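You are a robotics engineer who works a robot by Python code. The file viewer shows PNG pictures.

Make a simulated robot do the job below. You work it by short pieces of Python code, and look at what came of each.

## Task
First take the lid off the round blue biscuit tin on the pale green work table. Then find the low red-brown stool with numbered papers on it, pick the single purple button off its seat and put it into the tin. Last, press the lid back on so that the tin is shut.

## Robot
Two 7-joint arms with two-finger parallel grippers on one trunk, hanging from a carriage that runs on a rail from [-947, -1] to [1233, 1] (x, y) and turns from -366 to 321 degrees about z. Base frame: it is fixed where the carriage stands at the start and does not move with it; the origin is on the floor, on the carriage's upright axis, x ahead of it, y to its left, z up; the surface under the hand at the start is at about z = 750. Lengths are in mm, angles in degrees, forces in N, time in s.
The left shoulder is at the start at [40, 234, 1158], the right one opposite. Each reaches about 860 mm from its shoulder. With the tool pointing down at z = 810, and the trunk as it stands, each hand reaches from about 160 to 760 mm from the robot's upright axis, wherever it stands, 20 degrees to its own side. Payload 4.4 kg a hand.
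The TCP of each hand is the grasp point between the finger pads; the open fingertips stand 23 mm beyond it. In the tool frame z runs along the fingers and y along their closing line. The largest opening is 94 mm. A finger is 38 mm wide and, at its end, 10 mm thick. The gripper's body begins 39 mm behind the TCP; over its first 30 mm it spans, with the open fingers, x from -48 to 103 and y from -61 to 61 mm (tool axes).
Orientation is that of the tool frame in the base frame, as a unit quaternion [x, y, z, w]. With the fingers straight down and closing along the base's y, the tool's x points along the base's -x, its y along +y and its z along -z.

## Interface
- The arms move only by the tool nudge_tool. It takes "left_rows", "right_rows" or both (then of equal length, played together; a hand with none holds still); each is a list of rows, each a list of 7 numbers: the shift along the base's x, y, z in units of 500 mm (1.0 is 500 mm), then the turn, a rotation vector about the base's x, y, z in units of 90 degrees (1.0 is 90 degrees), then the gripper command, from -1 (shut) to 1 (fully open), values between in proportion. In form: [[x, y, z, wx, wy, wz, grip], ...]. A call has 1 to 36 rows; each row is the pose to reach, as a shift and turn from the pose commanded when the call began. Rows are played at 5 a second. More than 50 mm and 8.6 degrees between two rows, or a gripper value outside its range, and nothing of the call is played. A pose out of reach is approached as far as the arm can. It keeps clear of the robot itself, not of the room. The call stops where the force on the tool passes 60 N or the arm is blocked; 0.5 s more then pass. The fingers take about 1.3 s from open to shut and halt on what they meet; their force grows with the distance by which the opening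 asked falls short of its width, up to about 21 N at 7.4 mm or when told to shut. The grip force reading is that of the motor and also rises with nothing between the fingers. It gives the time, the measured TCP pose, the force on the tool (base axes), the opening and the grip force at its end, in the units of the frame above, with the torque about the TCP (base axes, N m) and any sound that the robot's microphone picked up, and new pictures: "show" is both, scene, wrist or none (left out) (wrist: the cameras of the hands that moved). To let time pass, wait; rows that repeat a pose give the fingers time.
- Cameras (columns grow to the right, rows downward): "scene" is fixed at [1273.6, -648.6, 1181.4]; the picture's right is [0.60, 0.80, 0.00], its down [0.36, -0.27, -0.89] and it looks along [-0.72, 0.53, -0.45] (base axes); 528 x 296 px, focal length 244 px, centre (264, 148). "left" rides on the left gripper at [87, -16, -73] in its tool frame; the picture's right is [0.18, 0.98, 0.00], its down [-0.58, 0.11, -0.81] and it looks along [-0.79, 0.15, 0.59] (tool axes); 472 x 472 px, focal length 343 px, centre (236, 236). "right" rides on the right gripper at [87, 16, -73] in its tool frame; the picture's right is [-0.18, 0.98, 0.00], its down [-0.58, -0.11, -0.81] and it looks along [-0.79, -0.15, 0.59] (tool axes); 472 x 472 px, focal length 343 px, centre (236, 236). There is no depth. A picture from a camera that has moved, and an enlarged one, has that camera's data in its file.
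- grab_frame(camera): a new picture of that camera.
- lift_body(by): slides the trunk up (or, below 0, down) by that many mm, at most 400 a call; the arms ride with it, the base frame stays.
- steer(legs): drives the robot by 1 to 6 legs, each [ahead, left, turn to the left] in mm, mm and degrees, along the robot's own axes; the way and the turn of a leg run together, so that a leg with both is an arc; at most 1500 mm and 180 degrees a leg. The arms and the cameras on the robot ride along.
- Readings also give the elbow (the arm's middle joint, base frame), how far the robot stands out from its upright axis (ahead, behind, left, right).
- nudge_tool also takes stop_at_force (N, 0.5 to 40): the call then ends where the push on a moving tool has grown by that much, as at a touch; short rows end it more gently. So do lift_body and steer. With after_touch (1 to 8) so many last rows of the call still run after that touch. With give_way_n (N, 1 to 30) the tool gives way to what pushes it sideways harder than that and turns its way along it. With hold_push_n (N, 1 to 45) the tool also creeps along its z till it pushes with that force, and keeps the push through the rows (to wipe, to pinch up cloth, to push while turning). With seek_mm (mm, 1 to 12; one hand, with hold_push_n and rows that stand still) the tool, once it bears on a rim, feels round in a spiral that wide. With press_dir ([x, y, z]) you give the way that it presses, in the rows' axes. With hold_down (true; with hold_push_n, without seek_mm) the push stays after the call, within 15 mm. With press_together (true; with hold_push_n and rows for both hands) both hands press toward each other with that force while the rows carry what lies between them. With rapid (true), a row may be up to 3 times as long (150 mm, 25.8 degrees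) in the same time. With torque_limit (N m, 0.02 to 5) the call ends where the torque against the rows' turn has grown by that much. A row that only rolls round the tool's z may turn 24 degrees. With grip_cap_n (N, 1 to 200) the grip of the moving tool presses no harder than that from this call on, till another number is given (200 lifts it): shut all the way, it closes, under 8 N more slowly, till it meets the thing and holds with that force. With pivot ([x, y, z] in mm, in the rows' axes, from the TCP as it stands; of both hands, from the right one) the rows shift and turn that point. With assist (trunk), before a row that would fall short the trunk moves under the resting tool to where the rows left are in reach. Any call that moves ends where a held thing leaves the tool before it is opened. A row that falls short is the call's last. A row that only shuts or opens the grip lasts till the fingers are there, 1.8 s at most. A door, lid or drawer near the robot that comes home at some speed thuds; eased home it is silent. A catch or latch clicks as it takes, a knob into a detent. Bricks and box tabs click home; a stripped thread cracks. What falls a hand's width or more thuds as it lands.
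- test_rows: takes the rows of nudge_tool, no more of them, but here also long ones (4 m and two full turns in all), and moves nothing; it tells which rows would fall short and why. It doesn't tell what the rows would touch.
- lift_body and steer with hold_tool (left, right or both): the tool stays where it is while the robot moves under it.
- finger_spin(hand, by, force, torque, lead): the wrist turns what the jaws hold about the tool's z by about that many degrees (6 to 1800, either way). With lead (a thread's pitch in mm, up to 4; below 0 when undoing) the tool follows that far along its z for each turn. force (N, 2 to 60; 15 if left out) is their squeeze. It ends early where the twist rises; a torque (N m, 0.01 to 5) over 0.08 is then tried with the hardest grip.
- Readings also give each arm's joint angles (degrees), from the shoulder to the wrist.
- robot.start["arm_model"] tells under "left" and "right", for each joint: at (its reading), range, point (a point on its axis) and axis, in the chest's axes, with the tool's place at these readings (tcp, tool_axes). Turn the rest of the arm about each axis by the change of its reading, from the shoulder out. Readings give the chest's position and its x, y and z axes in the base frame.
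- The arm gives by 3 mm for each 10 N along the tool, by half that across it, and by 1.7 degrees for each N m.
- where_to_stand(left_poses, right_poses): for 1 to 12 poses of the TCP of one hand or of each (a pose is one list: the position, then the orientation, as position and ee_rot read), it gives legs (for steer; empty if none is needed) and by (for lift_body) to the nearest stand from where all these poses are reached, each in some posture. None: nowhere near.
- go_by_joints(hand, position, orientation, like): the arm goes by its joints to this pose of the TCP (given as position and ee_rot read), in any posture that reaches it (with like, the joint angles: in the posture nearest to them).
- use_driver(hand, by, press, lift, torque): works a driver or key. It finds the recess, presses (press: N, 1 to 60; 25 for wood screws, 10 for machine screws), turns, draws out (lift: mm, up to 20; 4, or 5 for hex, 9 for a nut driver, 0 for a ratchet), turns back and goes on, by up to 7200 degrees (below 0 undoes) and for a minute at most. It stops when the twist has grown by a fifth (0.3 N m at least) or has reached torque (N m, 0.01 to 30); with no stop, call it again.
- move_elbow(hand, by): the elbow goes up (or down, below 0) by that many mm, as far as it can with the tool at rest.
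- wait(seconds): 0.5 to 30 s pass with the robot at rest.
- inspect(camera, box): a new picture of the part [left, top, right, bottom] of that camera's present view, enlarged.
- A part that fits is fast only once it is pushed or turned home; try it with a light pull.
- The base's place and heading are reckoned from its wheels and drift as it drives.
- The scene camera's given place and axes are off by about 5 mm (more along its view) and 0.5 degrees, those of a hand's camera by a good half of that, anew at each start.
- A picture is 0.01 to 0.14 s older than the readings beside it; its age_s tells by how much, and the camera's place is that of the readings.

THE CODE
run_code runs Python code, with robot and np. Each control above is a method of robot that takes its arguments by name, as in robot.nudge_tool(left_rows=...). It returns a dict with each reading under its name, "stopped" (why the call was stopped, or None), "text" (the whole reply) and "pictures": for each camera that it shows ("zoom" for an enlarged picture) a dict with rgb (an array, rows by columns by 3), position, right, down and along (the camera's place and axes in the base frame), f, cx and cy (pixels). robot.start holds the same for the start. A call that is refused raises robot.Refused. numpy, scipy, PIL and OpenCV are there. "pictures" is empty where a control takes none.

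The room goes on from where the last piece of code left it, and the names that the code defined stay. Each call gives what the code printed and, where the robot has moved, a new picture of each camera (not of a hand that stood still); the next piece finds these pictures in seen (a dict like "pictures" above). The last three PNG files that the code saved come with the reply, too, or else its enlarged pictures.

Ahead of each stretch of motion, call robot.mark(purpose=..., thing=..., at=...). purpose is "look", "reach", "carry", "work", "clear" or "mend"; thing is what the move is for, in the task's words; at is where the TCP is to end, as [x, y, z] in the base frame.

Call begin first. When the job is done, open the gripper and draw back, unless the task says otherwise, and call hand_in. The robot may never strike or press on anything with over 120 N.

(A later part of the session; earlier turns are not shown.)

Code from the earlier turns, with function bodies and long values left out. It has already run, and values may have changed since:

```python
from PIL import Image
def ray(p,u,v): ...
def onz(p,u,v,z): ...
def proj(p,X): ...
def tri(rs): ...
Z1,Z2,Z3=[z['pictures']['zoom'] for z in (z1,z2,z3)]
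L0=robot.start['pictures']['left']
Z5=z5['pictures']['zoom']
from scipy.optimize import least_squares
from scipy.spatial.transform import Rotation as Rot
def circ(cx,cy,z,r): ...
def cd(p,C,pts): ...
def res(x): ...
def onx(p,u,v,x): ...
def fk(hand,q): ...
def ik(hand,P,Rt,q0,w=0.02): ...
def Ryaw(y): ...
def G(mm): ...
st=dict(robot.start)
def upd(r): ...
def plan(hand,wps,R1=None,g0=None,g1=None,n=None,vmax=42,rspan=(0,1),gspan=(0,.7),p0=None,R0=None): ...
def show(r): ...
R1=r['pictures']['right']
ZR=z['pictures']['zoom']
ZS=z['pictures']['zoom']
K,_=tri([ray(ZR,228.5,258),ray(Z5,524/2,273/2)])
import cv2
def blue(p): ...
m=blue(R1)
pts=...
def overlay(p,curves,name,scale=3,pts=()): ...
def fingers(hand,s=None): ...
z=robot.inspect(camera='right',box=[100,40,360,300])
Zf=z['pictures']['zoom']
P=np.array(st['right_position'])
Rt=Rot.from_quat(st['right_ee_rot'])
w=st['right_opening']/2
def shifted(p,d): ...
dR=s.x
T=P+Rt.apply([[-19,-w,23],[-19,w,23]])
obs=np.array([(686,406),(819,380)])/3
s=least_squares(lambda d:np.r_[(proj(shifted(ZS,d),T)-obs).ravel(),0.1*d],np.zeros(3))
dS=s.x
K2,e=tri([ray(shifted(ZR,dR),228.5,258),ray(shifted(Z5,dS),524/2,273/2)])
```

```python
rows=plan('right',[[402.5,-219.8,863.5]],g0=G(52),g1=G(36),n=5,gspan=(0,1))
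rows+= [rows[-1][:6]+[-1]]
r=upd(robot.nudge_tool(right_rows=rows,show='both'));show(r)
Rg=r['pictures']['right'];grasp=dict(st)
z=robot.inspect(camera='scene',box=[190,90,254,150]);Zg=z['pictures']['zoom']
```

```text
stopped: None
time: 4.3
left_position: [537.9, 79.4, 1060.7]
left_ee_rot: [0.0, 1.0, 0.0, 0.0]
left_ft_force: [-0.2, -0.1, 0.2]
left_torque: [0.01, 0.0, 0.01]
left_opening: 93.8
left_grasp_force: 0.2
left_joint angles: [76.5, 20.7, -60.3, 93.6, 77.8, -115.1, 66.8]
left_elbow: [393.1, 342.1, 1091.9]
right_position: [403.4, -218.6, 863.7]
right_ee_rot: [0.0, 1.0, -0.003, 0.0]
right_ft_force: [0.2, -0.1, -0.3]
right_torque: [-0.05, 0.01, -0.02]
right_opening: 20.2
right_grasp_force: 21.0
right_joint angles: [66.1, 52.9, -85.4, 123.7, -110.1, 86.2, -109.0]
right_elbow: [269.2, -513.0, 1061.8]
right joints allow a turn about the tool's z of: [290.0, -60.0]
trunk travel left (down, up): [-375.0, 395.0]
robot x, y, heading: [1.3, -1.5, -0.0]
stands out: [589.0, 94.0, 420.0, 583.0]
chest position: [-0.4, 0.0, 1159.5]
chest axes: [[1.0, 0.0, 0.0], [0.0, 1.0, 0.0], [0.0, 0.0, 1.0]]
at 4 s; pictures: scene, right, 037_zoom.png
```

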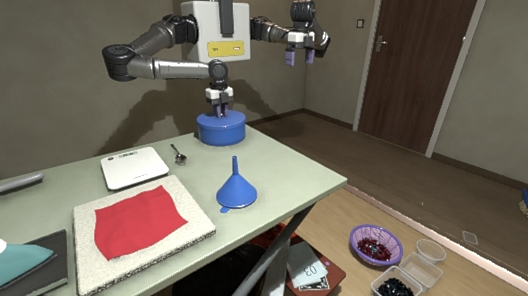

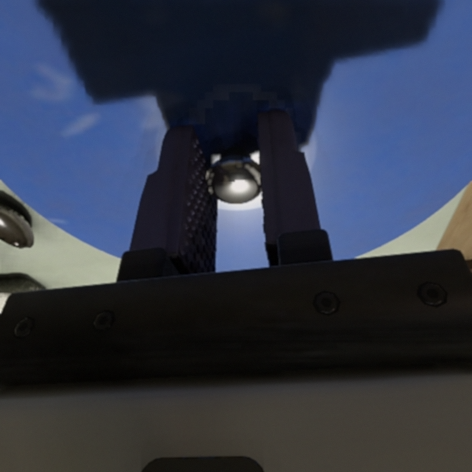

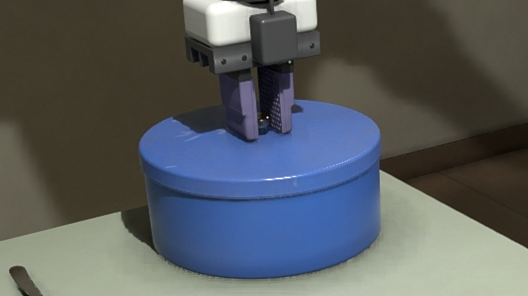

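```python
robot.mark(purpose='work',thing='lid of the blue biscuit tin',at=[403.4,-218.6,884])
rows=[[0,0,dz/500,0,0,0,-1] for dz in (2,5,9,13,17,20)]
r=upd(robot.nudge_tool(right_rows=rows,show='both',stop_at_force=15));show(r)
z=robot.inspect(camera='scene',box=[190,90,254,150]);Zl=z['pictures']['zoom']
```

```text
stopped: None
time: 5.8
left_position: [537.8, 79.4, 1060.8]
left_ee_rot: [0.0, 1.0, 0.0, 0.0]
left_ft_force: [0.3, -0.5, 0.0]
left_torque: [-0.03, -0.02, 0.0]
left_opening: 93.8
left_grasp_force: 0.0
left_joint angles: [76.5, 20.7, -60.3, 93.6, 77.8, -115.1, 66.8]
left_elbow: [393.1, 342.1, 1091.9]
right_position: [403.2, -219.3, 885.3]
right_ee_rot: [0.0, 1.0, -0.003, 0.0]
right_ft_force: [0.2, -0.8, -1.6]
right_torque: [0.0, -0.04, -0.02]
right_opening: 20.2
right_grasp_force: 20.6
right_joint angles: [67.9, 53.4, -84.1, 125.1, -107.6, 88.0, -108.7]
right_elbow: [271.7, -515.4, 1068.5]
right joints allow a turn about the tool's z of: [290.0, -60.0]
trunk travel left (down, up): [-375.0, 395.0]
robot x, y, heading: [1.3, -1.5, -0.0]
stands out: [589.0, 94.0, 420.0, 586.0]
chest position: [-0.4, 0.0, 1159.5]
chest axes: [[1.0, 0.0, 0.0], [0.0, 1.0, 0.0], [0.0, 0.0, 1.0]]
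heard: pop
at 6 s; pictures: scene, right, 040_zoom.png
```

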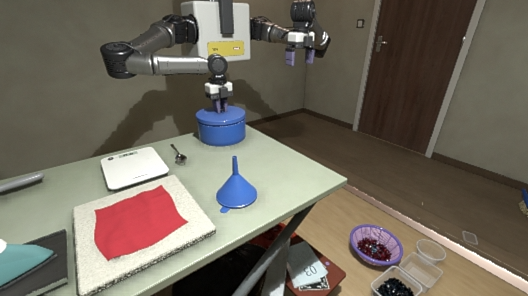

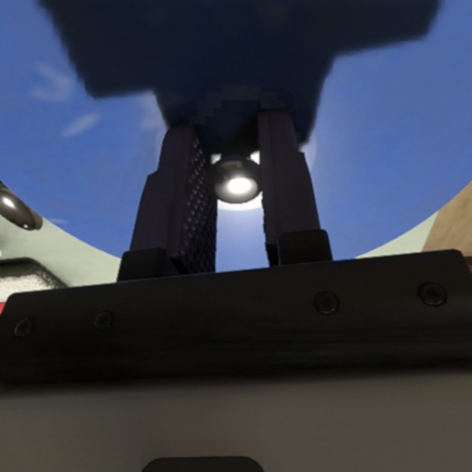

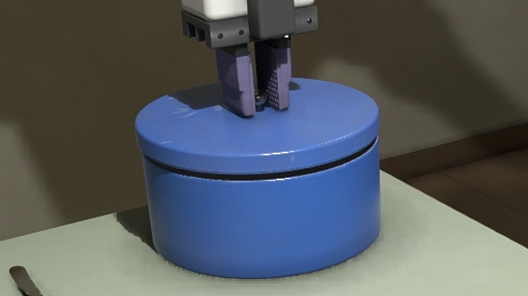

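```python
rows=plan('right',[[406,-220,930],[430,-230,1010]],g0=-1,vmax=32)
print(robot.test_rows(right_rows=rows)['text'])
robot.mark(purpose='carry',thing='lid of the blue biscuit tin',at=[430,-230,1010])
r=upd(robot.nudge_tool(right_rows=rows,show='both'));show(r)
Rh=r['pictures']['right']
z=robot.inspect(camera='scene',box=[190,104,254,150]);Zo=z['pictures']['zoom']
Image.fromarray(Zo['rgb']).resize((1584,888),Image.BICUBIC).save('t1.png')
z=robot.inspect(camera='scene',box=[180,55,270,110]);Zlid=z['pictures']['zoom']
Image.fromarray(Zlid['rgb']).resize((1584,888),Image.BICUBIC).save('t2.png')
```

```text
every row is in reach
stopped: None
time: 7.3
left_position: [537.6, 79.5, 1060.4]
left_ee_rot: [0.0, 1.0, 0.0, 0.0]
left_ft_force: [0.2, 0.6, 0.2]
left_torque: [0.02, 0.01, -0.02]
left_opening: 93.8
left_grasp_force: 0.0
left_joint angles: [75.9, 20.9, -60.6, 93.8, 77.3, -114.5, 66.7]
left_elbow: [394.9, 341.6, 1093.1]
right_position: [427.8, -230.6, 1009.3]
right_ee_rot: [0.0, 1.0, -0.003, -0.001]
right_ft_force: [-0.5, 0.2, -1.5]
right_torque: [-0.01, -0.01, -0.01]
right_opening: 20.2
right_grasp_force: 20.9
right_joint angles: [79.4, 53.8, -75.9, 123.5, -92.3, 98.2, -111.3]
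right_elbow: [282.3, -520.7, 1129.0]
right joints allow a turn about the tool's z of: [280.0, -60.0]
trunk travel left (down, up): [-375.0, 395.0]
robot x, y, heading: [1.3, -1.5, -0.0]
stands out: [589.0, 94.0, 421.0, 591.0]
chest position: [0.2, 0.4, 1165.7]
chest axes: [[1.0, 0.0, -0.0002], [0.0, 1.0, 0.0], [0.0002, 0.0, 1.0]]
at 7 s; pictures: scene, right, t1.png, t2.png
```

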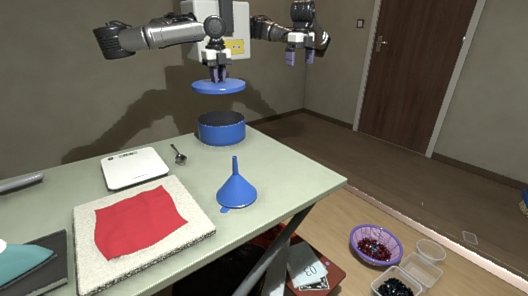

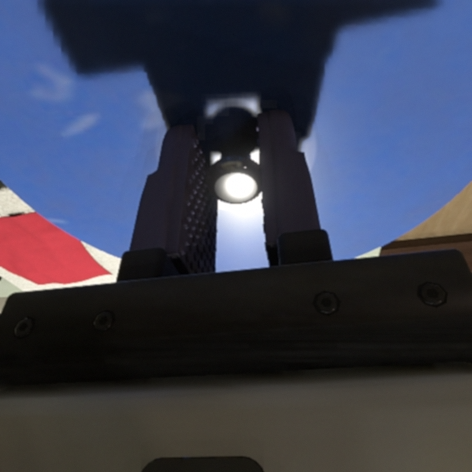

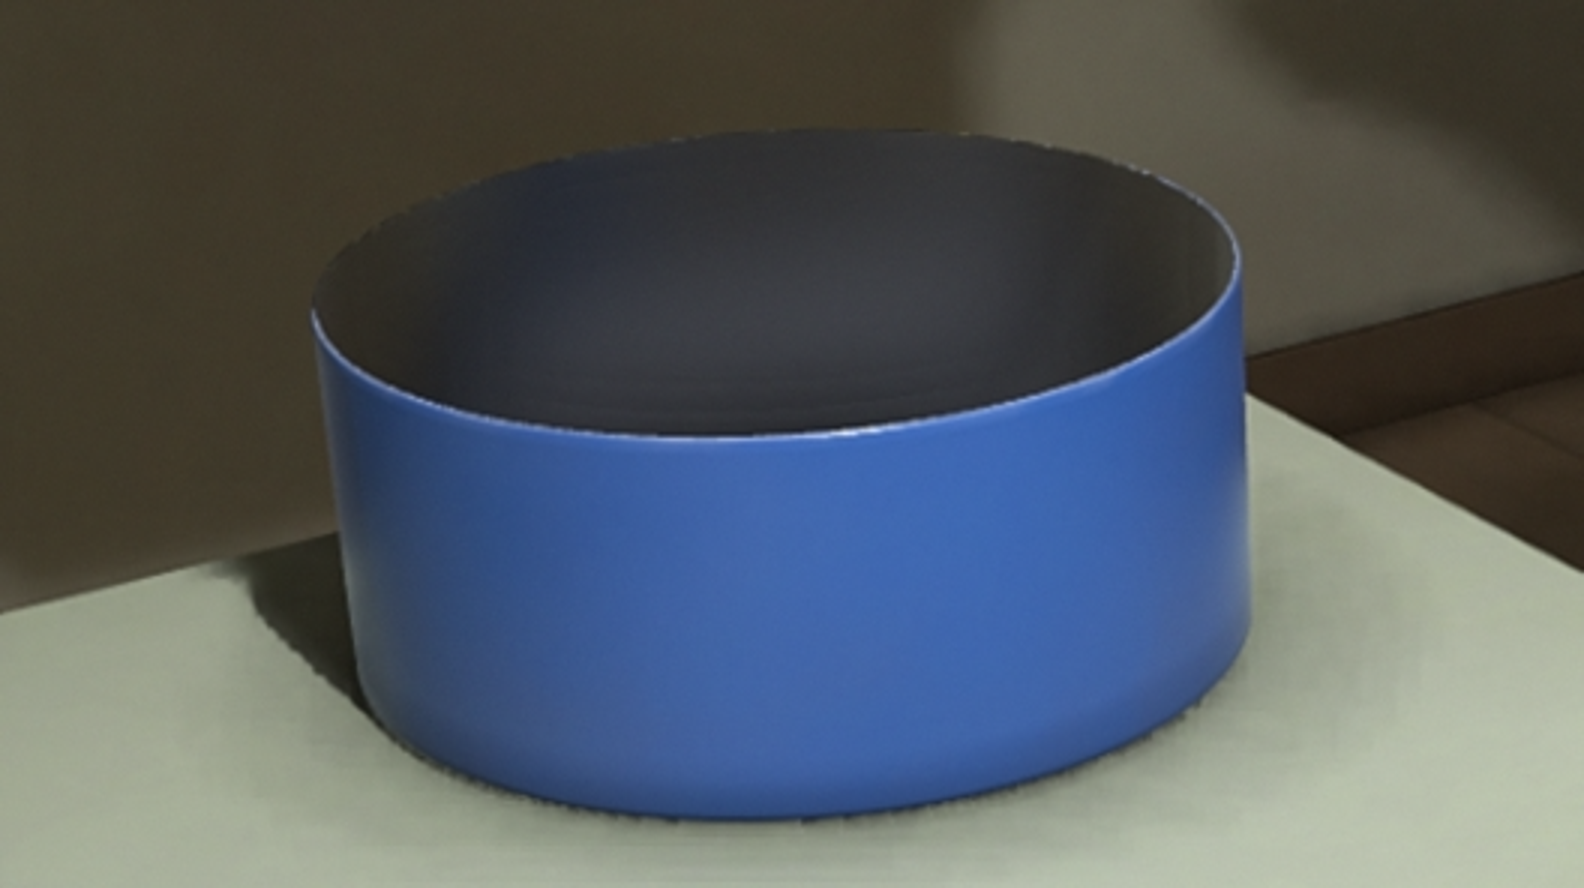

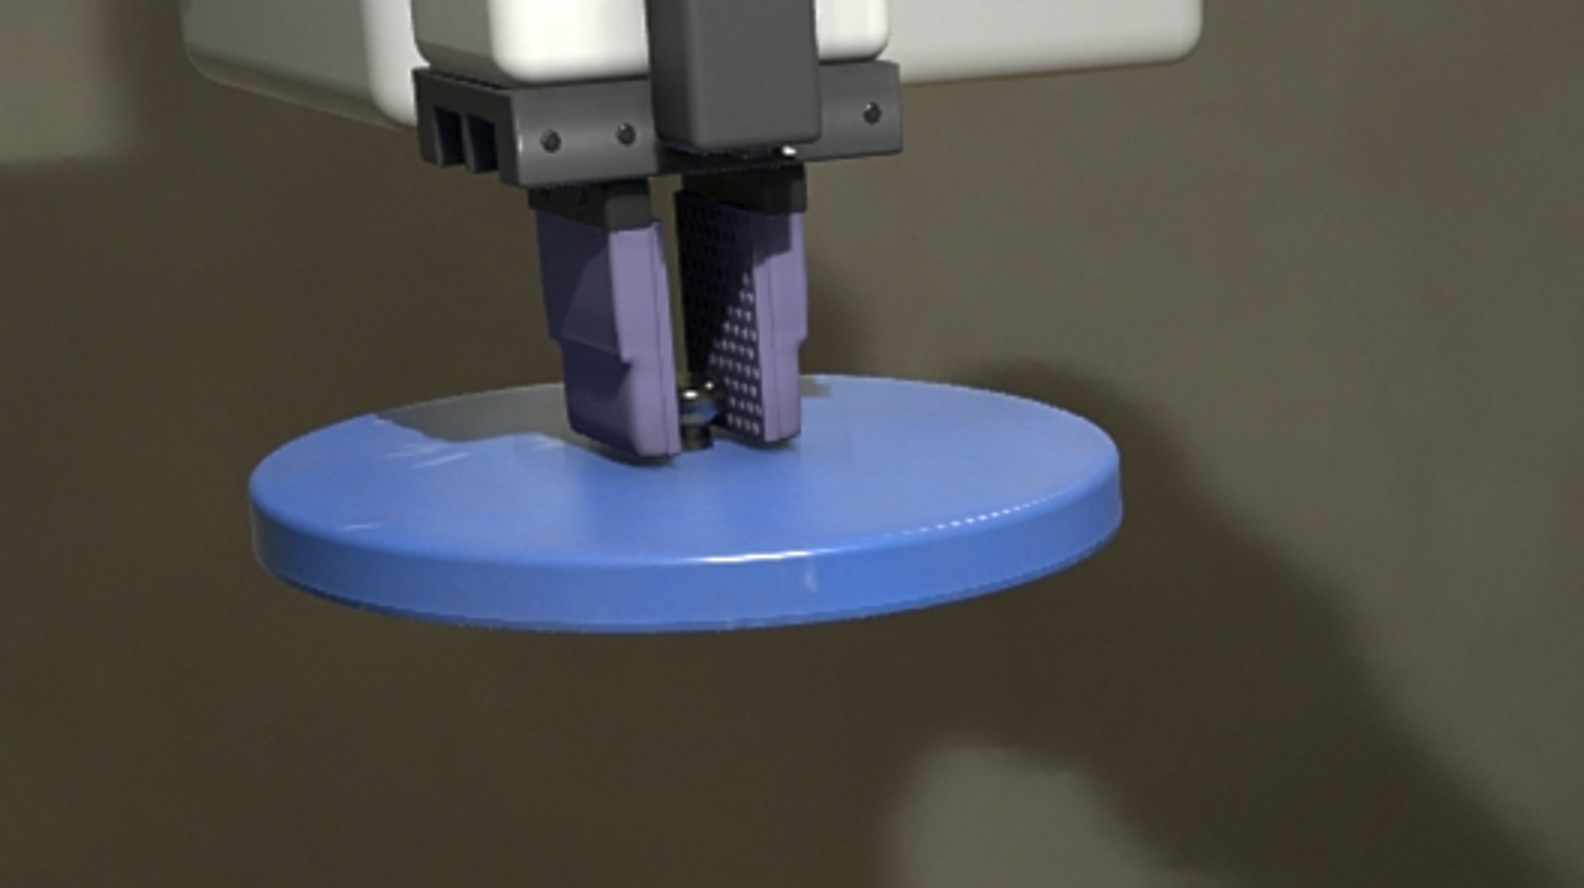

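```python
X,hd=720,25
Rz=Rot.from_euler('z',hd,degrees=True);C=np.array([X,0,960.])
q=np.array(st['left_joint angles']);p0=fk('left',q)[0];P1=Rz.inv().apply(np.array([832,56,200])-C)
for s_ in np.linspace(0,1,15)[1:]:
    q,e=ik('left',p0+(P1-p0)*s_,Ryaw((-90-hd)*s_).as_matrix(),q)
print(np.round(q),e,Rz.apply(fk('left',q)[2][3])+C)
assert e<1
robot.mark(purpose='reach',thing='purple button on the red-brown stool',at=[832,56,200])
r=upd(robot.steer(legs=[[X,0,0],[0,0,hd]]));show(r)
```

```text
[  23.    1. -123.   57.   26.  -46.   -9.] 0.004444533035310654 [784.56342201 265.86883698 608.29690468]
stopped: None
time: 12.5
left_position: [1150.8, 311.5, 1060.3]
left_ee_rot: [-0.228, 0.974, -0.001, 0.0]
left_ft_force: [-0.2, 0.1, 0.2]
left_torque: [-0.04, 0.0, 0.01]
left_opening: 93.8
left_grasp_force: 0.2
left_joint angles: [75.9, 20.9, -60.5, 93.8, 77.3, -114.6, 66.7]
left_elbow: [904.1, 482.6, 1095.4]
right_position: [1188.8, -16.5, 1009.6]
right_ee_rot: [-0.228, 0.974, -0.003, 0.0]
right_ft_force: [0.0, 0.6, -0.6]
right_torque: [-0.02, 0.05, 0.0]
right_opening: 20.2
right_grasp_force: 21.0
right_joint angles: [79.3, 53.9, -76.0, 123.5, -92.4, 98.2, -111.3]
right_elbow: [1187.8, -335.9, 1127.2]
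trunk travel left (down, up): [-383.0, 387.0]
robot x, y, heading: [702.3, -2.7, 26.4]
stands out: [589.0, 94.0, 421.0, 591.0]
chest position: [704.8, 0.0, 1166.0]
chest axes: [[0.896, 0.4441, -0.0001], [-0.4441, 0.896, -0.0002], [0.0, 0.0002, 1.0]]
at 13 s; pictures: scene, right, left
```

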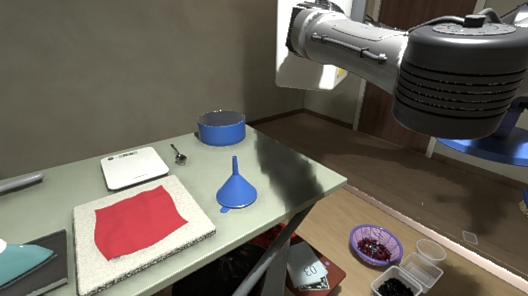

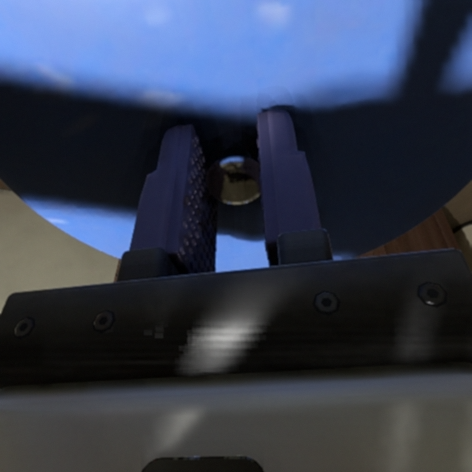

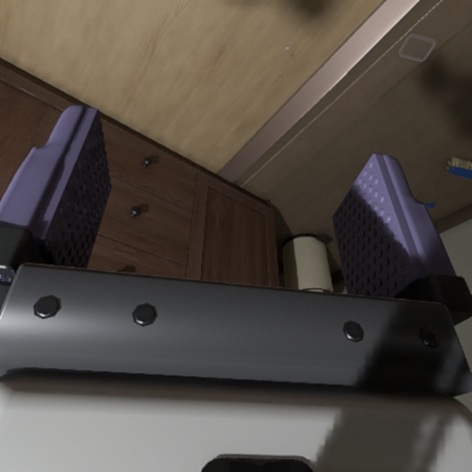

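```python
r=upd(robot.lift_body(by=-200));show(r)
rows=plan('left',[[990,230,600],[860,100,380],[832,62,300]],R1=Ryaw(-90),g0=1,g1=G(45),vmax=46,rspan=(0,.9))
print(len(rows),np.round(np.array(rows)[:,:3]*500+st['left_position']))
print(robot.test_rows(left_rows=rows)['text'])
print(robot.test_rows(left_rows=plan('left',[[990,230,600],[860,100,380],[832,62,300],[832,58,190]],R1=Ryaw(-90),g0=1,g1=G(45),vmax=46,rspan=(0,.8)))['text'])
z=robot.grab_frame(camera='scene')
```

```text
stopped: None
time: 15.5
left_position: [1151.1, 311.5, 860.6]
left_ee_rot: [-0.228, 0.974, -0.001, 0.0]
left_ft_force: [-0.7, 0.4, 0.5]
left_torque: [0.0, -0.02, -0.05]
left_opening: 93.8
left_grasp_force: 0.1
left_joint angles: [75.9, 20.9, -60.5, 93.7, 77.2, -114.6, 66.6]
left_elbow: [902.1, 481.4, 891.4]
right_position: [1189.7, -14.7, 811.3]
right_ee_rot: [-0.228, 0.974, -0.003, 0.0]
right_ft_force: [-0.1, -0.5, -1.5]
right_torque: [0.01, 0.02, -0.02]
right_opening: 20.2
right_grasp_force: 21.0
right_joint angles: [79.3, 53.8, -76.0, 123.6, -92.4, 98.2, -111.2]
right_elbow: [1187.3, -340.9, 928.6]
trunk travel left (down, up): [-183.0, 587.0]
robot x, y, heading: [702.3, -2.8, 26.4]
stands out: [590.0, 94.0, 421.0, 591.0]
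chest position: [703.6, 0.7, 966.8]
chest axes: [[0.8957, 0.4446, 0.0001], [-0.4446, 0.8957, 0.0], [-0.0001, 0.0, 1.0]]
20 [[1148.  310.  855.]
 [1138.  306.  839.]
 [1123.  301.  813.]
 [1104.  293.  782.]
 [1082.  284.  747.]
 [1061.  273.  711.]
 [1039.  262.  676.]
 [1017.  249.  642.]
 [ 996.  234.  609.]
 [ 974.  218.  576.]
 [ 953.  199.  544.]
 [ 932.  180.  513.]
 [ 912.  160.  481.]
 [ 893.  139.  449.]
 [ 876.  119.  415.]
 [ 860.  100.  381.]
 [ 848.   84.  349.]
 [ 839.   72.  323.]
 [ 834.   65.  306.]
 [ 832.   62.  300.]]
every row is in reach
every row is in reach
at 16 s; pictures: scene, right, left
```

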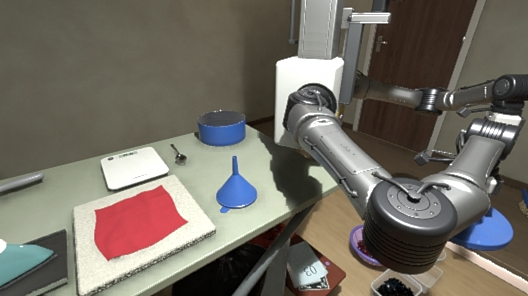

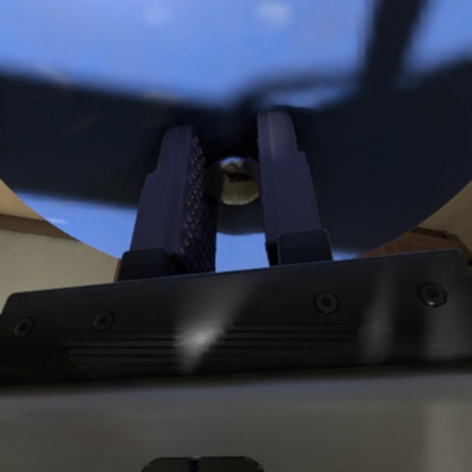

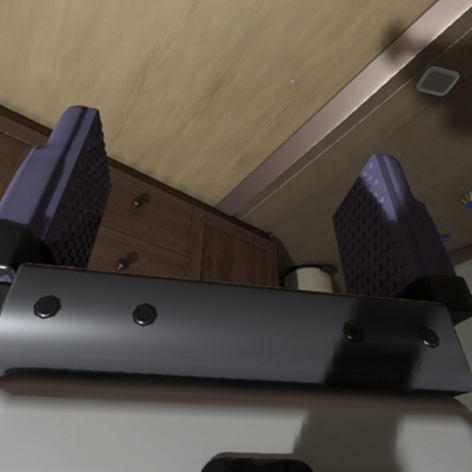

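```python
def ortho(p,c,half,z,ppm,name=None):
    n=int(2*half*ppm);g=(np.arange(n)+.5)/ppm-half
    XX,YY=np.meshgrid(c[0]+g,c[1]-g);Pw=np.c_[XX.ravel(),YY.ravel(),np.full(n*n,z)]
    uv=proj(p,Pw).astype(np.float32)-.5
    im=cv2.remap(p['rgb'],uv[:,0].reshape(n,n),uv[:,1].reshape(n,n),cv2.INTER_CUBIC)
    for k in range(-int(half//10),int(half//10)+1):
        a=int((half+10*k)*ppm);cv2.line(im,(a,0),(a,12),(255,255,0),1);cv2.line(im,(0,a),(12,a),(255,255,0),1)
    cv2.drawMarker(im,(n//2,n//2),(255,255,0),cv2.MARKER_CROSS,10,1)
    if name: Image.fromarray(im).save(name)
    return im
a=ortho(Z3,onz(Z3,323.5,63,177),100,177,4);b=ortho(Z2,onz(Z2,297.5,151,177),100,177,4)
Image.fromarray(np.hstack([a,b])).save('t1.png')
```

```text
at 16 s; pictures: t1.png
```

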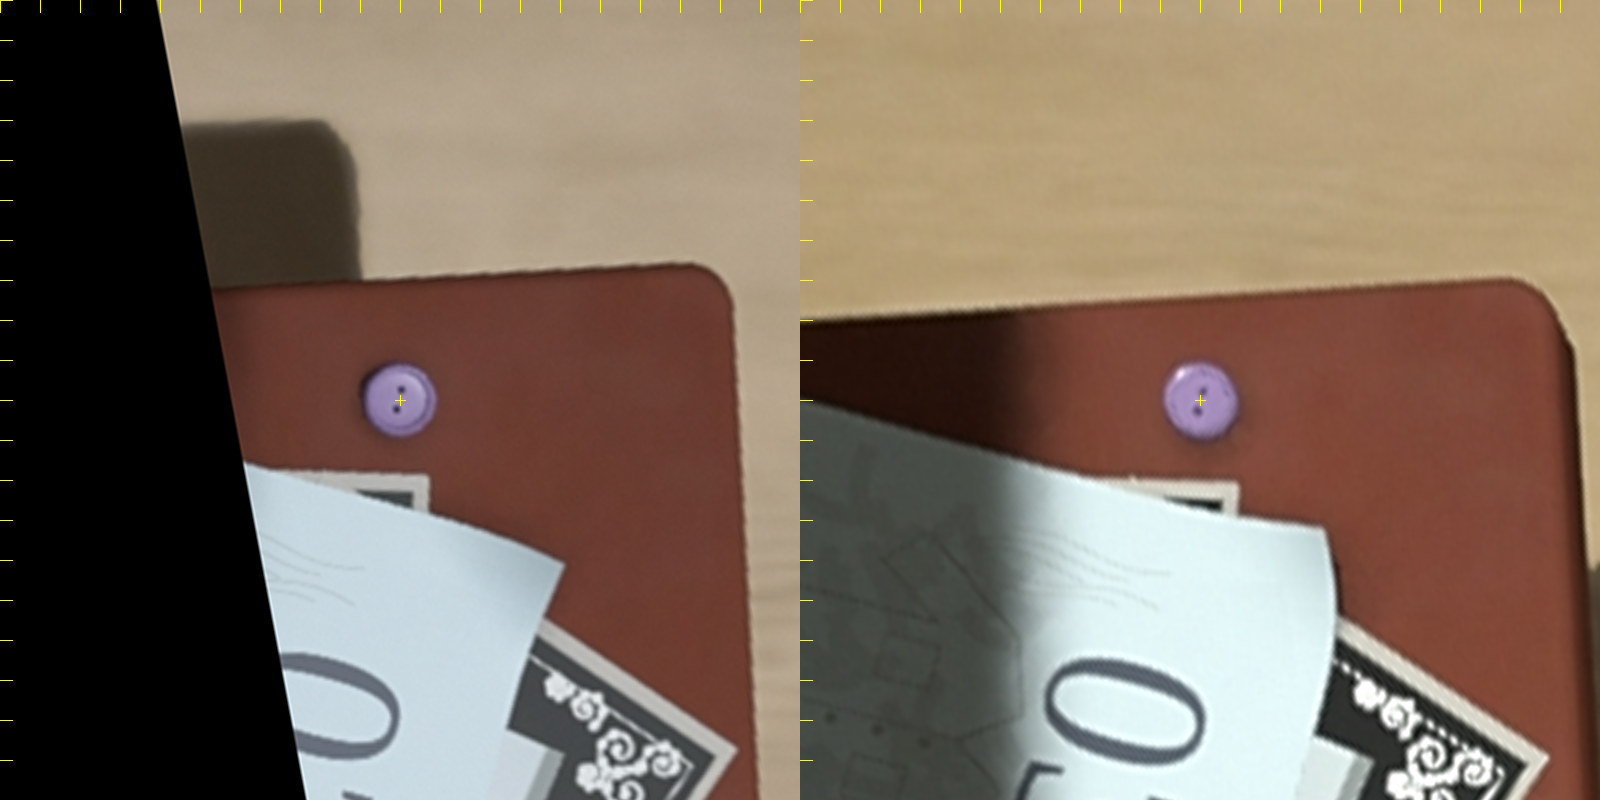

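```python
rows=plan('left',[[990,230,600],[860,100,380],[832,63,275]],R1=Ryaw(-90),g0=1,g1=G(40),vmax=46,rspan=(0,.9))
t=robot.test_rows(left_rows=rows)['text'];print(t);assert 'every row' in t
robot.mark(purpose='reach',thing='purple button on the red-brown stool',at=[832,62,200])
r=upd(robot.nudge_tool(left_rows=rows,show='both'));show(r)
L1=r['pictures']['left'];sL1=dict(st)
z=robot.inspect(camera='scene',box=[270,215,370,296]);Zs1=z['pictures']['zoom']
```

```text
every row is in reach
stopped: None
time: 20.1
left_position: [831.1, 62.3, 273.6]
left_ee_rot: [0.707, 0.708, -0.001, 0.003]
left_ft_force: [0.8, 0.5, -0.2]
left_torque: [-0.01, 0.01, -0.01]
left_opening: 39.7
left_grasp_force: 0.1
left_joint angles: [32.5, 4.9, -125.5, 76.7, 28.3, -56.3, -3.8]
left_elbow: [802.2, 312.2, 643.0]
right_position: [1189.2, -15.4, 809.9]
right_ee_rot: [-0.228, 0.974, -0.003, 0.0]
right_ft_force: [0.0, -1.1, -1.0]
right_torque: [-0.01, 0.0, 0.02]
right_opening: 20.2
right_grasp_force: 21.3
right_joint angles: [79.4, 53.8, -75.9, 123.6, -92.3, 98.3, -111.2]
right_elbow: [1187.2, -336.2, 928.4]
left joints allow a turn about the tool's z of: [180.0, -250.0]
trunk travel left (down, up): [-183.0, 587.0]
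robot x, y, heading: [702.3, -2.8, 26.4]
stands out: [478.0, 94.0, 320.0, 591.0]
chest position: [703.5, -0.2, 964.3]
chest axes: [[0.8957, 0.4446, 0.0], [-0.4446, 0.8957, 0.0001], [0.0, 0.0, 1.0]]
at 20 s; pictures: scene, left, 056_zoom.png
```

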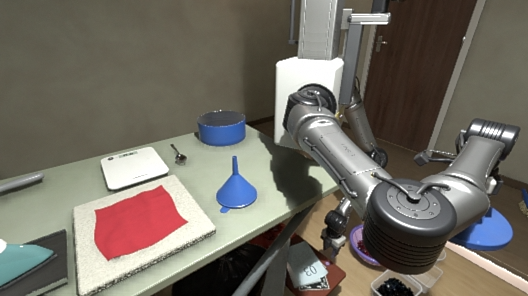

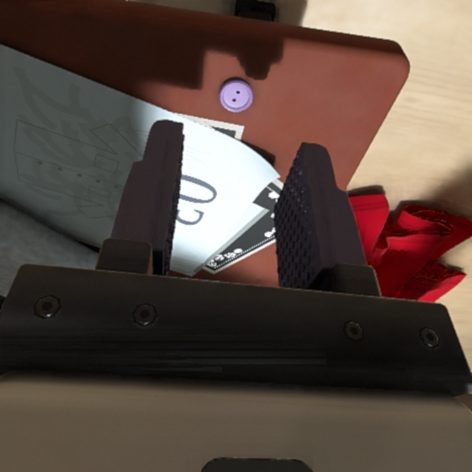

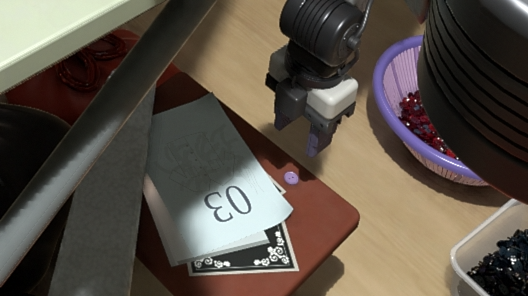

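```python
z=robot.inspect(camera='left',box=[130,50,350,270]);Lf=z['pictures']['zoom']
overlay(Lf,fingers('left'),'t1.png',scale=2)
z=robot.inspect(camera='left',box=[197,55,277,135]);Lb=z['pictures']['zoom']
Image.fromarray(Lb['rgb']).resize((944,944),Image.BICUBIC).save('t2.png')
z=robot.inspect(camera='scene',box=[305,240,345,272]);Sb=z['pictures']['zoom']
overlay(Sb,fingers('left'),'t3.png',scale=3)
```

```text
at 20 s; pictures: t1.png, t2.png, t3.png
```

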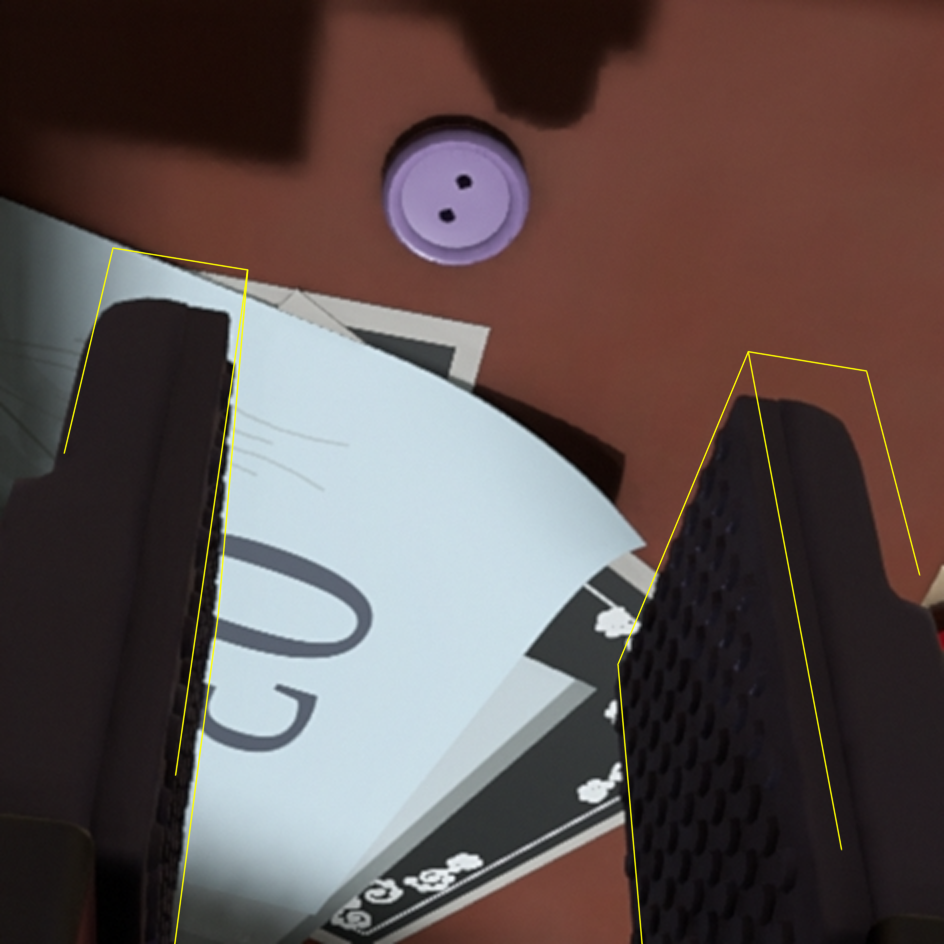

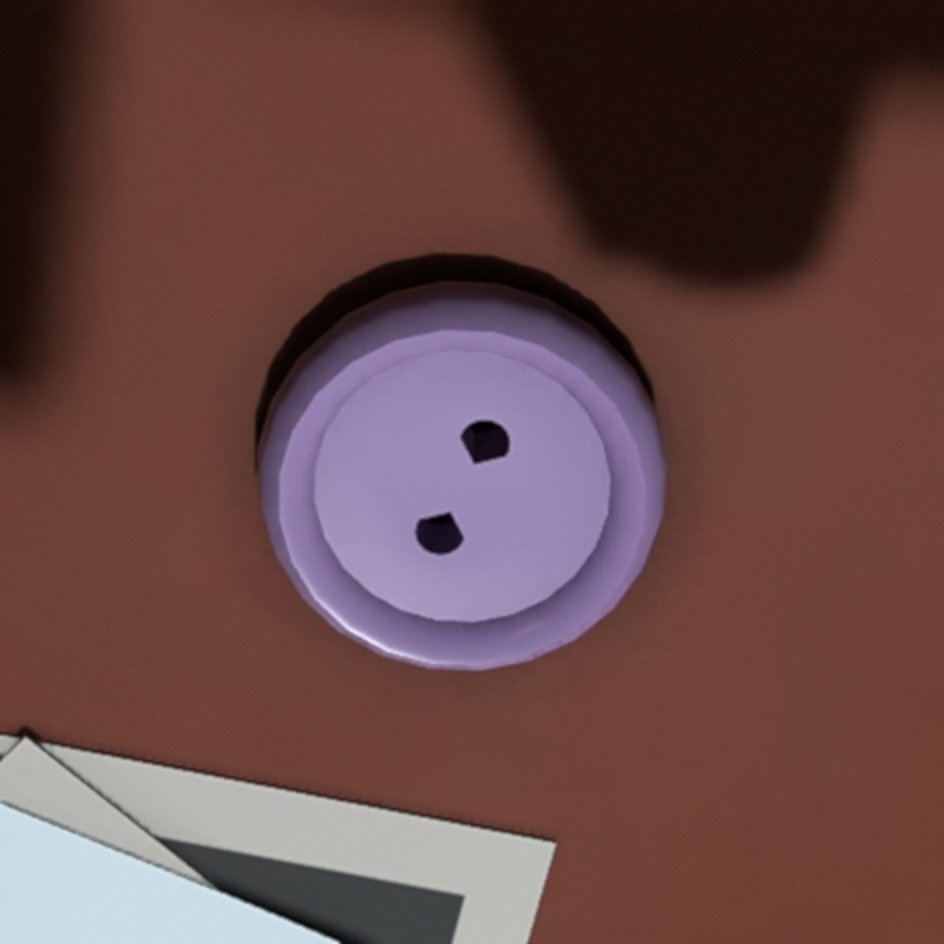

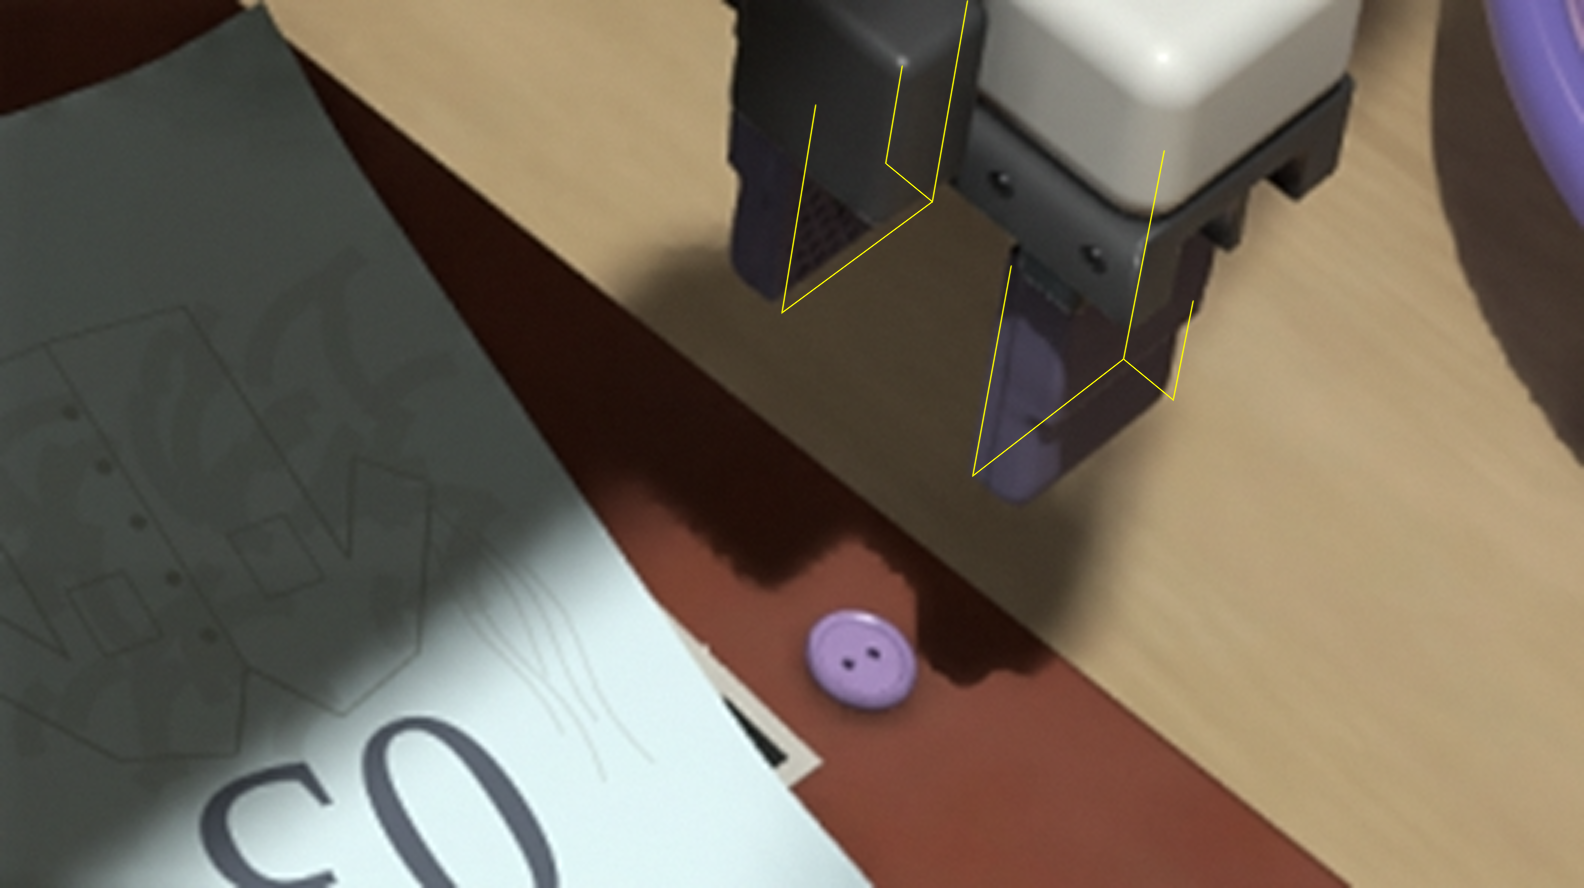

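```python
P=np.array(st['left_position']);Rt=Rot.from_quat(st['left_ee_rot']);w=st['left_opening']/2
T=P+Rt.apply([[19,-w,23],[19,w,23],[-19,w,23]]);obs=np.array([(231,313),(737,394),(614,697)])/2
s=least_squares(lambda d:np.r_[(proj(shifted(Lf,d),T)-obs).ravel(),0.5*d],np.zeros(3));dL=s.x;print('left cam',dL,np.round(s.fun,1))
dL_tool=Rt.inv().apply(dL)
T=P+Rt.apply([[-19,-w,23],[-19,w,23]]);obs=np.array([(775,302),(973,466)])/3
s=least_squares(lambda d:np.r_[(proj(shifted(Sb,d),T)-obs).ravel(),0.1*d],np.zeros(3));dS2=s.x;print('scene',dS2,np.round(s.fun,1))
print('raw',tri([ray(Lb,462/2,487/2),ray(Sb,861/3,658/3)]))
B,e=tri([ray(shifted(Lb,dL),462/2,487/2),ray(shifted(Sb,dS2),861/3,658/3)]);print(B,e)
Lbc=shifted(Lb,dL)
print('dia',np.linalg.norm(onz(Lbc,261/2,478/2,B[2]-1)-onz(Lbc,666/2,478/2,B[2]-1)), 'scene dia', 110/3/Sb['f']*((B-Sb['position'])@Sb['along']))
Lfc=shifted(Lf,dL)
for nm,uv in dict(card=(490,327),card2=(300,290),pap=(115,245),pap2=(400,355)).items(): print(nm,onz(Lfc,uv[0]/2,uv[1]/2,B[2]-2)-B)
print('curl',tri([ray(Lfc,646/2,545/2),ray(shifted(Zs1,dS2),293,209)]))
ortho(shifted(L1,dL),B,60,B[2]-1,7,'t1.png');
```

```text
left cam [ 0.68863515  1.50875569 -3.35594403] [ 1.1 -0.2  0.7 -0.6 -2.3  0.9  0.3  0.8 -1.7]
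scene [-0.88722975  2.83560057 -5.34601712] [ 1.1  0.1 -1.1 -0.1 -0.1  0.3 -0.5]
raw (array([833.18902935,  49.20358041, 183.95150193]), [0.22894589885320918, 0.2289458988531359])
[833.56468131  50.6450029  180.7391837 ] [0.5593035688581692, 0.5593035688580635]
dia 17.96687634516426 scene dia 18.55039669843795
card [  8.7386742  -18.41222536  -2.        ]
card2 [-16.71307371 -17.44654059  -2.        ]
pap [-40.37362107 -15.24769177  -2.        ]
pap2 [ -2.33750056 -25.07366654  -2.        ]
curl (array([868.66983009,  10.23055087, 192.76703368]), [0.6971584386351826, 0.697158438635304])
at 20 s; pictures: t1.png
```

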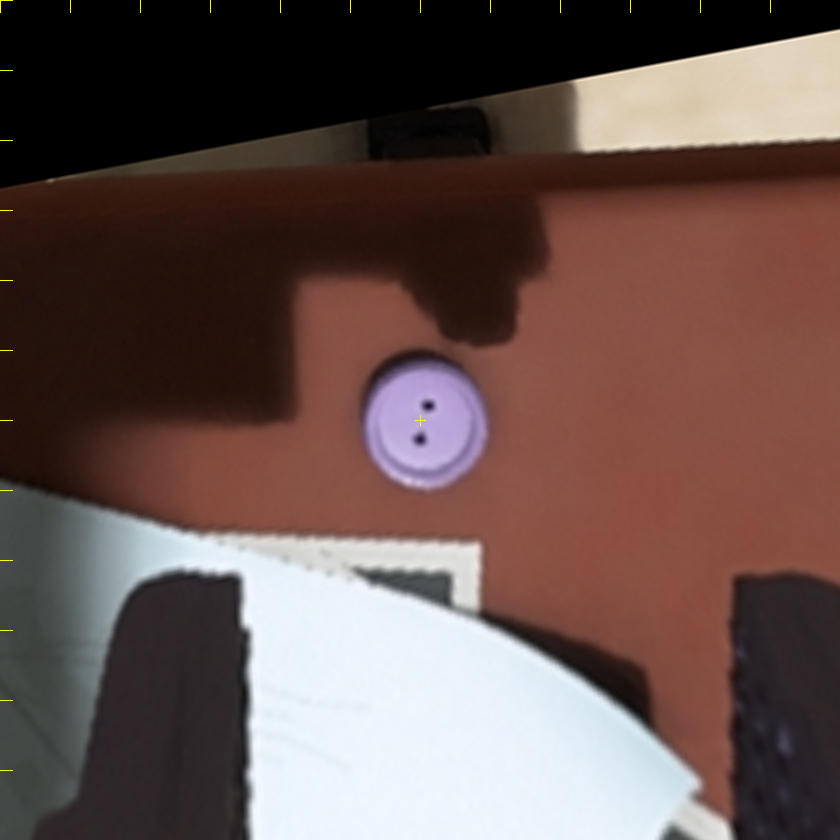

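```python
robot.mark(purpose='reach',thing='purple button on the red-brown stool',at=[834,56.5,201])
rows=plan('left',[[833.6,57.5,235],[834,56.5,210]],R1=Ryaw(-90),g0=G(40),g1=G(32),n=5)
r=upd(robot.nudge_tool(left_rows=rows,show='both'));show(r)
L2=r['pictures']['left'];sL2=dict(st)
z=robot.inspect(camera='left',box=[150,90,330,270]);Lf2=z['pictures']['zoom']
Rt=Rot.from_quat(st['left_ee_rot']);Lf2c=shifted(Lf2,Rt.apply(dL_tool))
overlay(Lf2c,fingers('left'),'t1.png',scale=2,pts=[B])
```

```text
stopped: None
time: 21.6
left_position: [833.9, 54.8, 212.0]
left_ee_rot: [0.705, 0.709, 0.002, -0.005]
left_ft_force: [-0.6, 0.6, 0.1]
left_torque: [-0.03, 0.03, -0.01]
left_opening: 32.6
left_grasp_force: 0.0
left_joint angles: [24.9, -0.7, -123.7, 56.0, 29.7, -46.7, -11.4]
left_elbow: [774.0, 258.5, 617.9]
right_position: [1189.0, -15.4, 809.9]
right_ee_rot: [-0.228, 0.974, -0.003, 0.0]
right_ft_force: [-0.5, -0.5, -0.6]
right_torque: [-0.01, 0.0, 0.0]
right_opening: 20.2
right_grasp_force: 21.3
right_joint angles: [79.4, 53.8, -75.9, 123.6, -92.3, 98.3, -111.2]
right_elbow: [1187.2, -336.2, 928.4]
left joints allow a turn about the tool's z of: [170.0, -240.0]
trunk travel left (down, up): [-183.0, 587.0]
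robot x, y, heading: [702.2, -2.8, 26.4]
stands out: [478.0, 94.0, 303.0, 591.0]
chest position: [703.3, -0.3, 964.3]
chest axes: [[0.8957, 0.4446, -0.0002], [-0.4446, 0.8957, 0.0001], [0.0002, 0.0, 1.0]]
at 22 s; pictures: scene, left, t1.png
```

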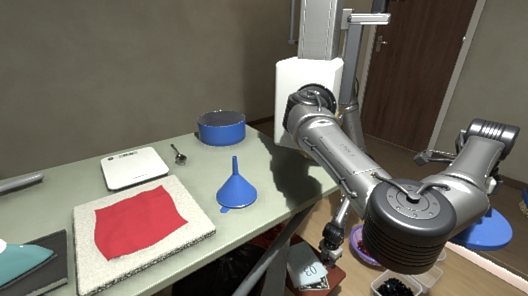

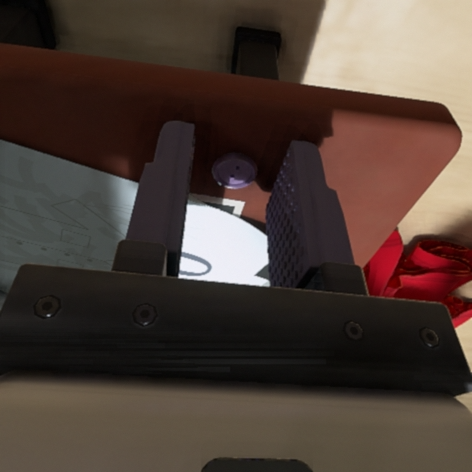

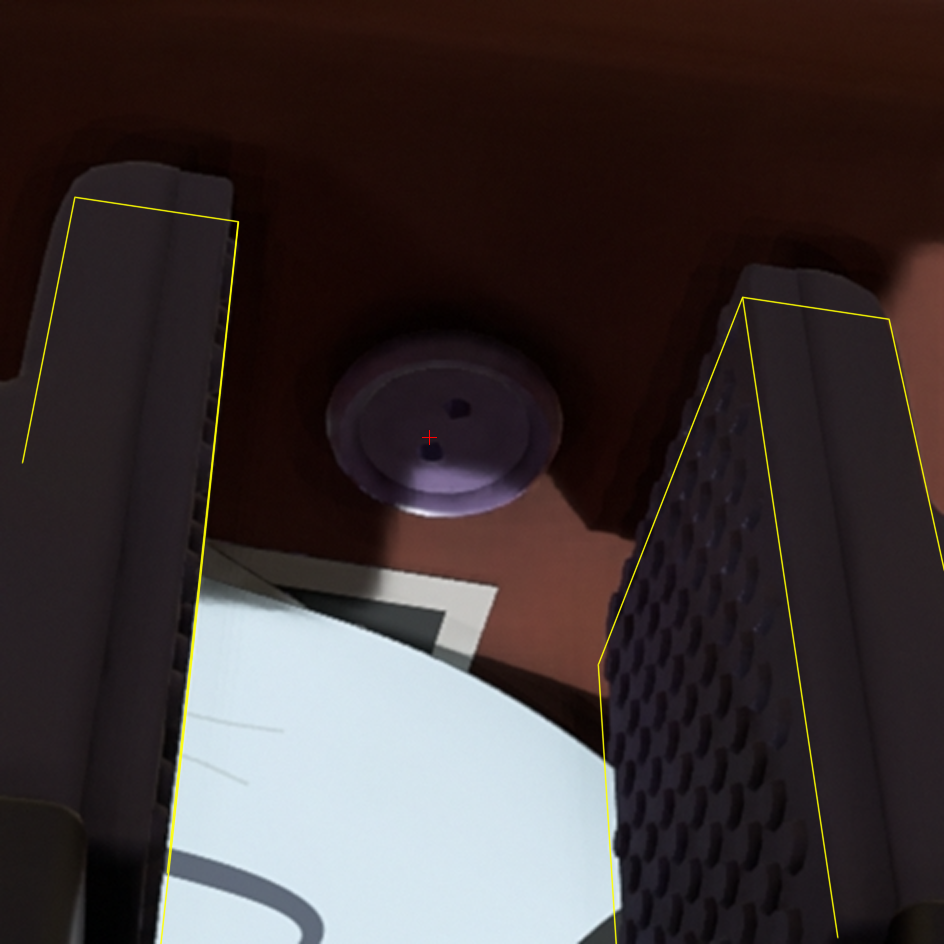

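```python
for nm,p,s_ in [('L0',L0,robot.start),('L1',L1,sL1),('Lf',Lf,sL1),('L2',L2,sL2),('Lf2',Lf2,sL2)]:
    Rt=Rot.from_quat(s_['left_ee_rot']);print(nm,np.round(Rt.inv().apply(np.array(p['position'])-s_['left_position']),2),np.round(Rt.inv().apply(p['along']),4),np.round(Rt.inv().apply(p['right']),4))
P=np.array(st['left_position']);Rt=Rot.from_quat(st['left_ee_rot']);w=st['left_opening']/2
T=P+Rt.apply([[19,-w,23],[19,w,23],[-19,w,23]]);obs=np.array([(233,179),(748,263),(606,632)])/2
s=least_squares(lambda d:np.r_[(proj(shifted(Lf2,d),T)-obs).ravel(),0.5*d],np.zeros(3));dL2=s.x;print('left cam',dL2,np.round(s.fun,1))
print(tri([ray(shifted(Lf2,dL2),445/2,430/2),ray(Lbc,462/2,487/2)]))
for zz in (178,180.7,183): print(zz,onz(shifted(Lf2,dL2),445/2,430/2,zz),np.linalg.norm(onz(shifted(Lf2,dL2),327/2,424/2,zz-1)-onz(shifted(Lf2,dL2),563/2,424/2,zz-1)),onz(shifted(Lf2,dL2),497/2,588/2,zz-2.5))
print((Rt*Ryaw(-90).inv()).as_rotvec(degrees=True))
```

```text
L0 [ 86.2 -15.9 -73.6] [-0.7928  0.1484  0.5913] [1.841e-01 9.829e-01 2.000e-04]
L1 [ 86.7  -16.57 -75.14] [-0.7914  0.1484  0.593 ] [0.1851 0.9828 0.001 ]
Lf [ 86.7  -16.57 -75.14] [-0.7914  0.1484  0.593 ] [0.1851 0.9828 0.001 ]
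L2 [ 88.83 -16.81 -73.55] [-0.7934  0.1467  0.5908] [ 0.1808  0.9835 -0.0014]
Lf2 [ 88.83 -16.81 -73.55] [-0.7934  0.1467  0.5908] [ 0.1808  0.9835 -0.0014]
left cam [ 1.00029412 -0.76723738 -2.38976036] [ 2.2  0.4 -0.2 -2.5 -2.6  2.5  0.5 -0.4 -1.2]
(array([833.35635816,  56.18254921, 189.32069888]), [0.2965941938958506, 0.29659419389606434])
178 [835.5305725   45.97948366 178.        ] 18.700123082156068 [843.94189194  26.11843998 175.5       ]
180.7 [835.08196592  48.42358193 180.7       ] 18.228736476227912 [843.29450994  29.00001608 178.2       ]
183 [834.69981957  50.50559157 183.        ] 17.827184923029904 [842.74303639  31.45469202 180.5       ]
[0.56727795 0.24311912 0.32415883]
at 22 s; pictures: none, as the robot has not moved
```

```python
dzs=[2.5,5]+list(np.arange(6.2,17,1.2))
rows=[[0.4*min(1,d/5)/500,0.5*min(1,d/5)/500,-d/500,0,0,0,G(32)] for d in dzs]
r=upd(robot.nudge_tool(left_rows=rows,show='both',stop_at_force=2.5));show(r)
L3=r['pictures']['left'];print(L3['position'])
z=robot.inspect(camera='left',box=[150,90,330,270]);Lf3=z['pictures']['zoom']
z=robot.inspect(camera='scene',box=[305,245,345,277]);Sb3=z['pictures']['zoom']
```

```text
stopped: stopped in row 7 (left hand): the force on the tool changed by as much as was asked; the commanded pose now lies on the row's line, as far along as the tool got
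time: 23.4
left_position: [834.4, 57.5, 202.9]
left_ee_rot: [0.705, 0.709, 0.003, -0.004]
left_ft_force: [0.0, 0.6, 0.8]
left_torque: [0.01, -0.03, 0.0]
left_opening: 32.6
left_grasp_force: 0.1
left_joint angles: [24.0, -1.6, -123.5, 52.8, 30.3, -44.9, -12.7]
left_elbow: [772.9, 256.1, 618.2]
right_position: [1189.2, -15.5, 809.9]
right_ee_rot: [-0.228, 0.974, -0.003, 0.0]
right_ft_force: [0.3, -0.3, -2.2]
right_torque: [0.01, -0.03, -0.01]
right_opening: 20.2
right_grasp_force: 21.0
right_joint angles: [79.4, 53.8, -75.9, 123.6, -92.3, 98.3, -111.2]
right_elbow: [1189.2, -338.9, 926.8]
left joints allow a turn about the tool's z of: [170.0, -240.0]
trunk travel left (down, up): [-182.0, 588.0]
robot x, y, heading: [702.3, -2.8, 26.4]
stands out: [478.0, 94.0, 302.0, 591.0]
chest position: [703.5, -0.3, 964.3]
chest axes: [[0.8957, 0.4446, -0.0001], [-0.4446, 0.8957, 0.0], [0.0001, 0.0, 1.0]]
stopped in row 7 (left hand): the force on the tool changed by as much as was asked; the commanded pose now lies on the row's line, as far along as the tool got
[817.4 145.1 279. ]
at 23 s; pictures: scene, left, 065_zoom.png, 066_zoom.png
```

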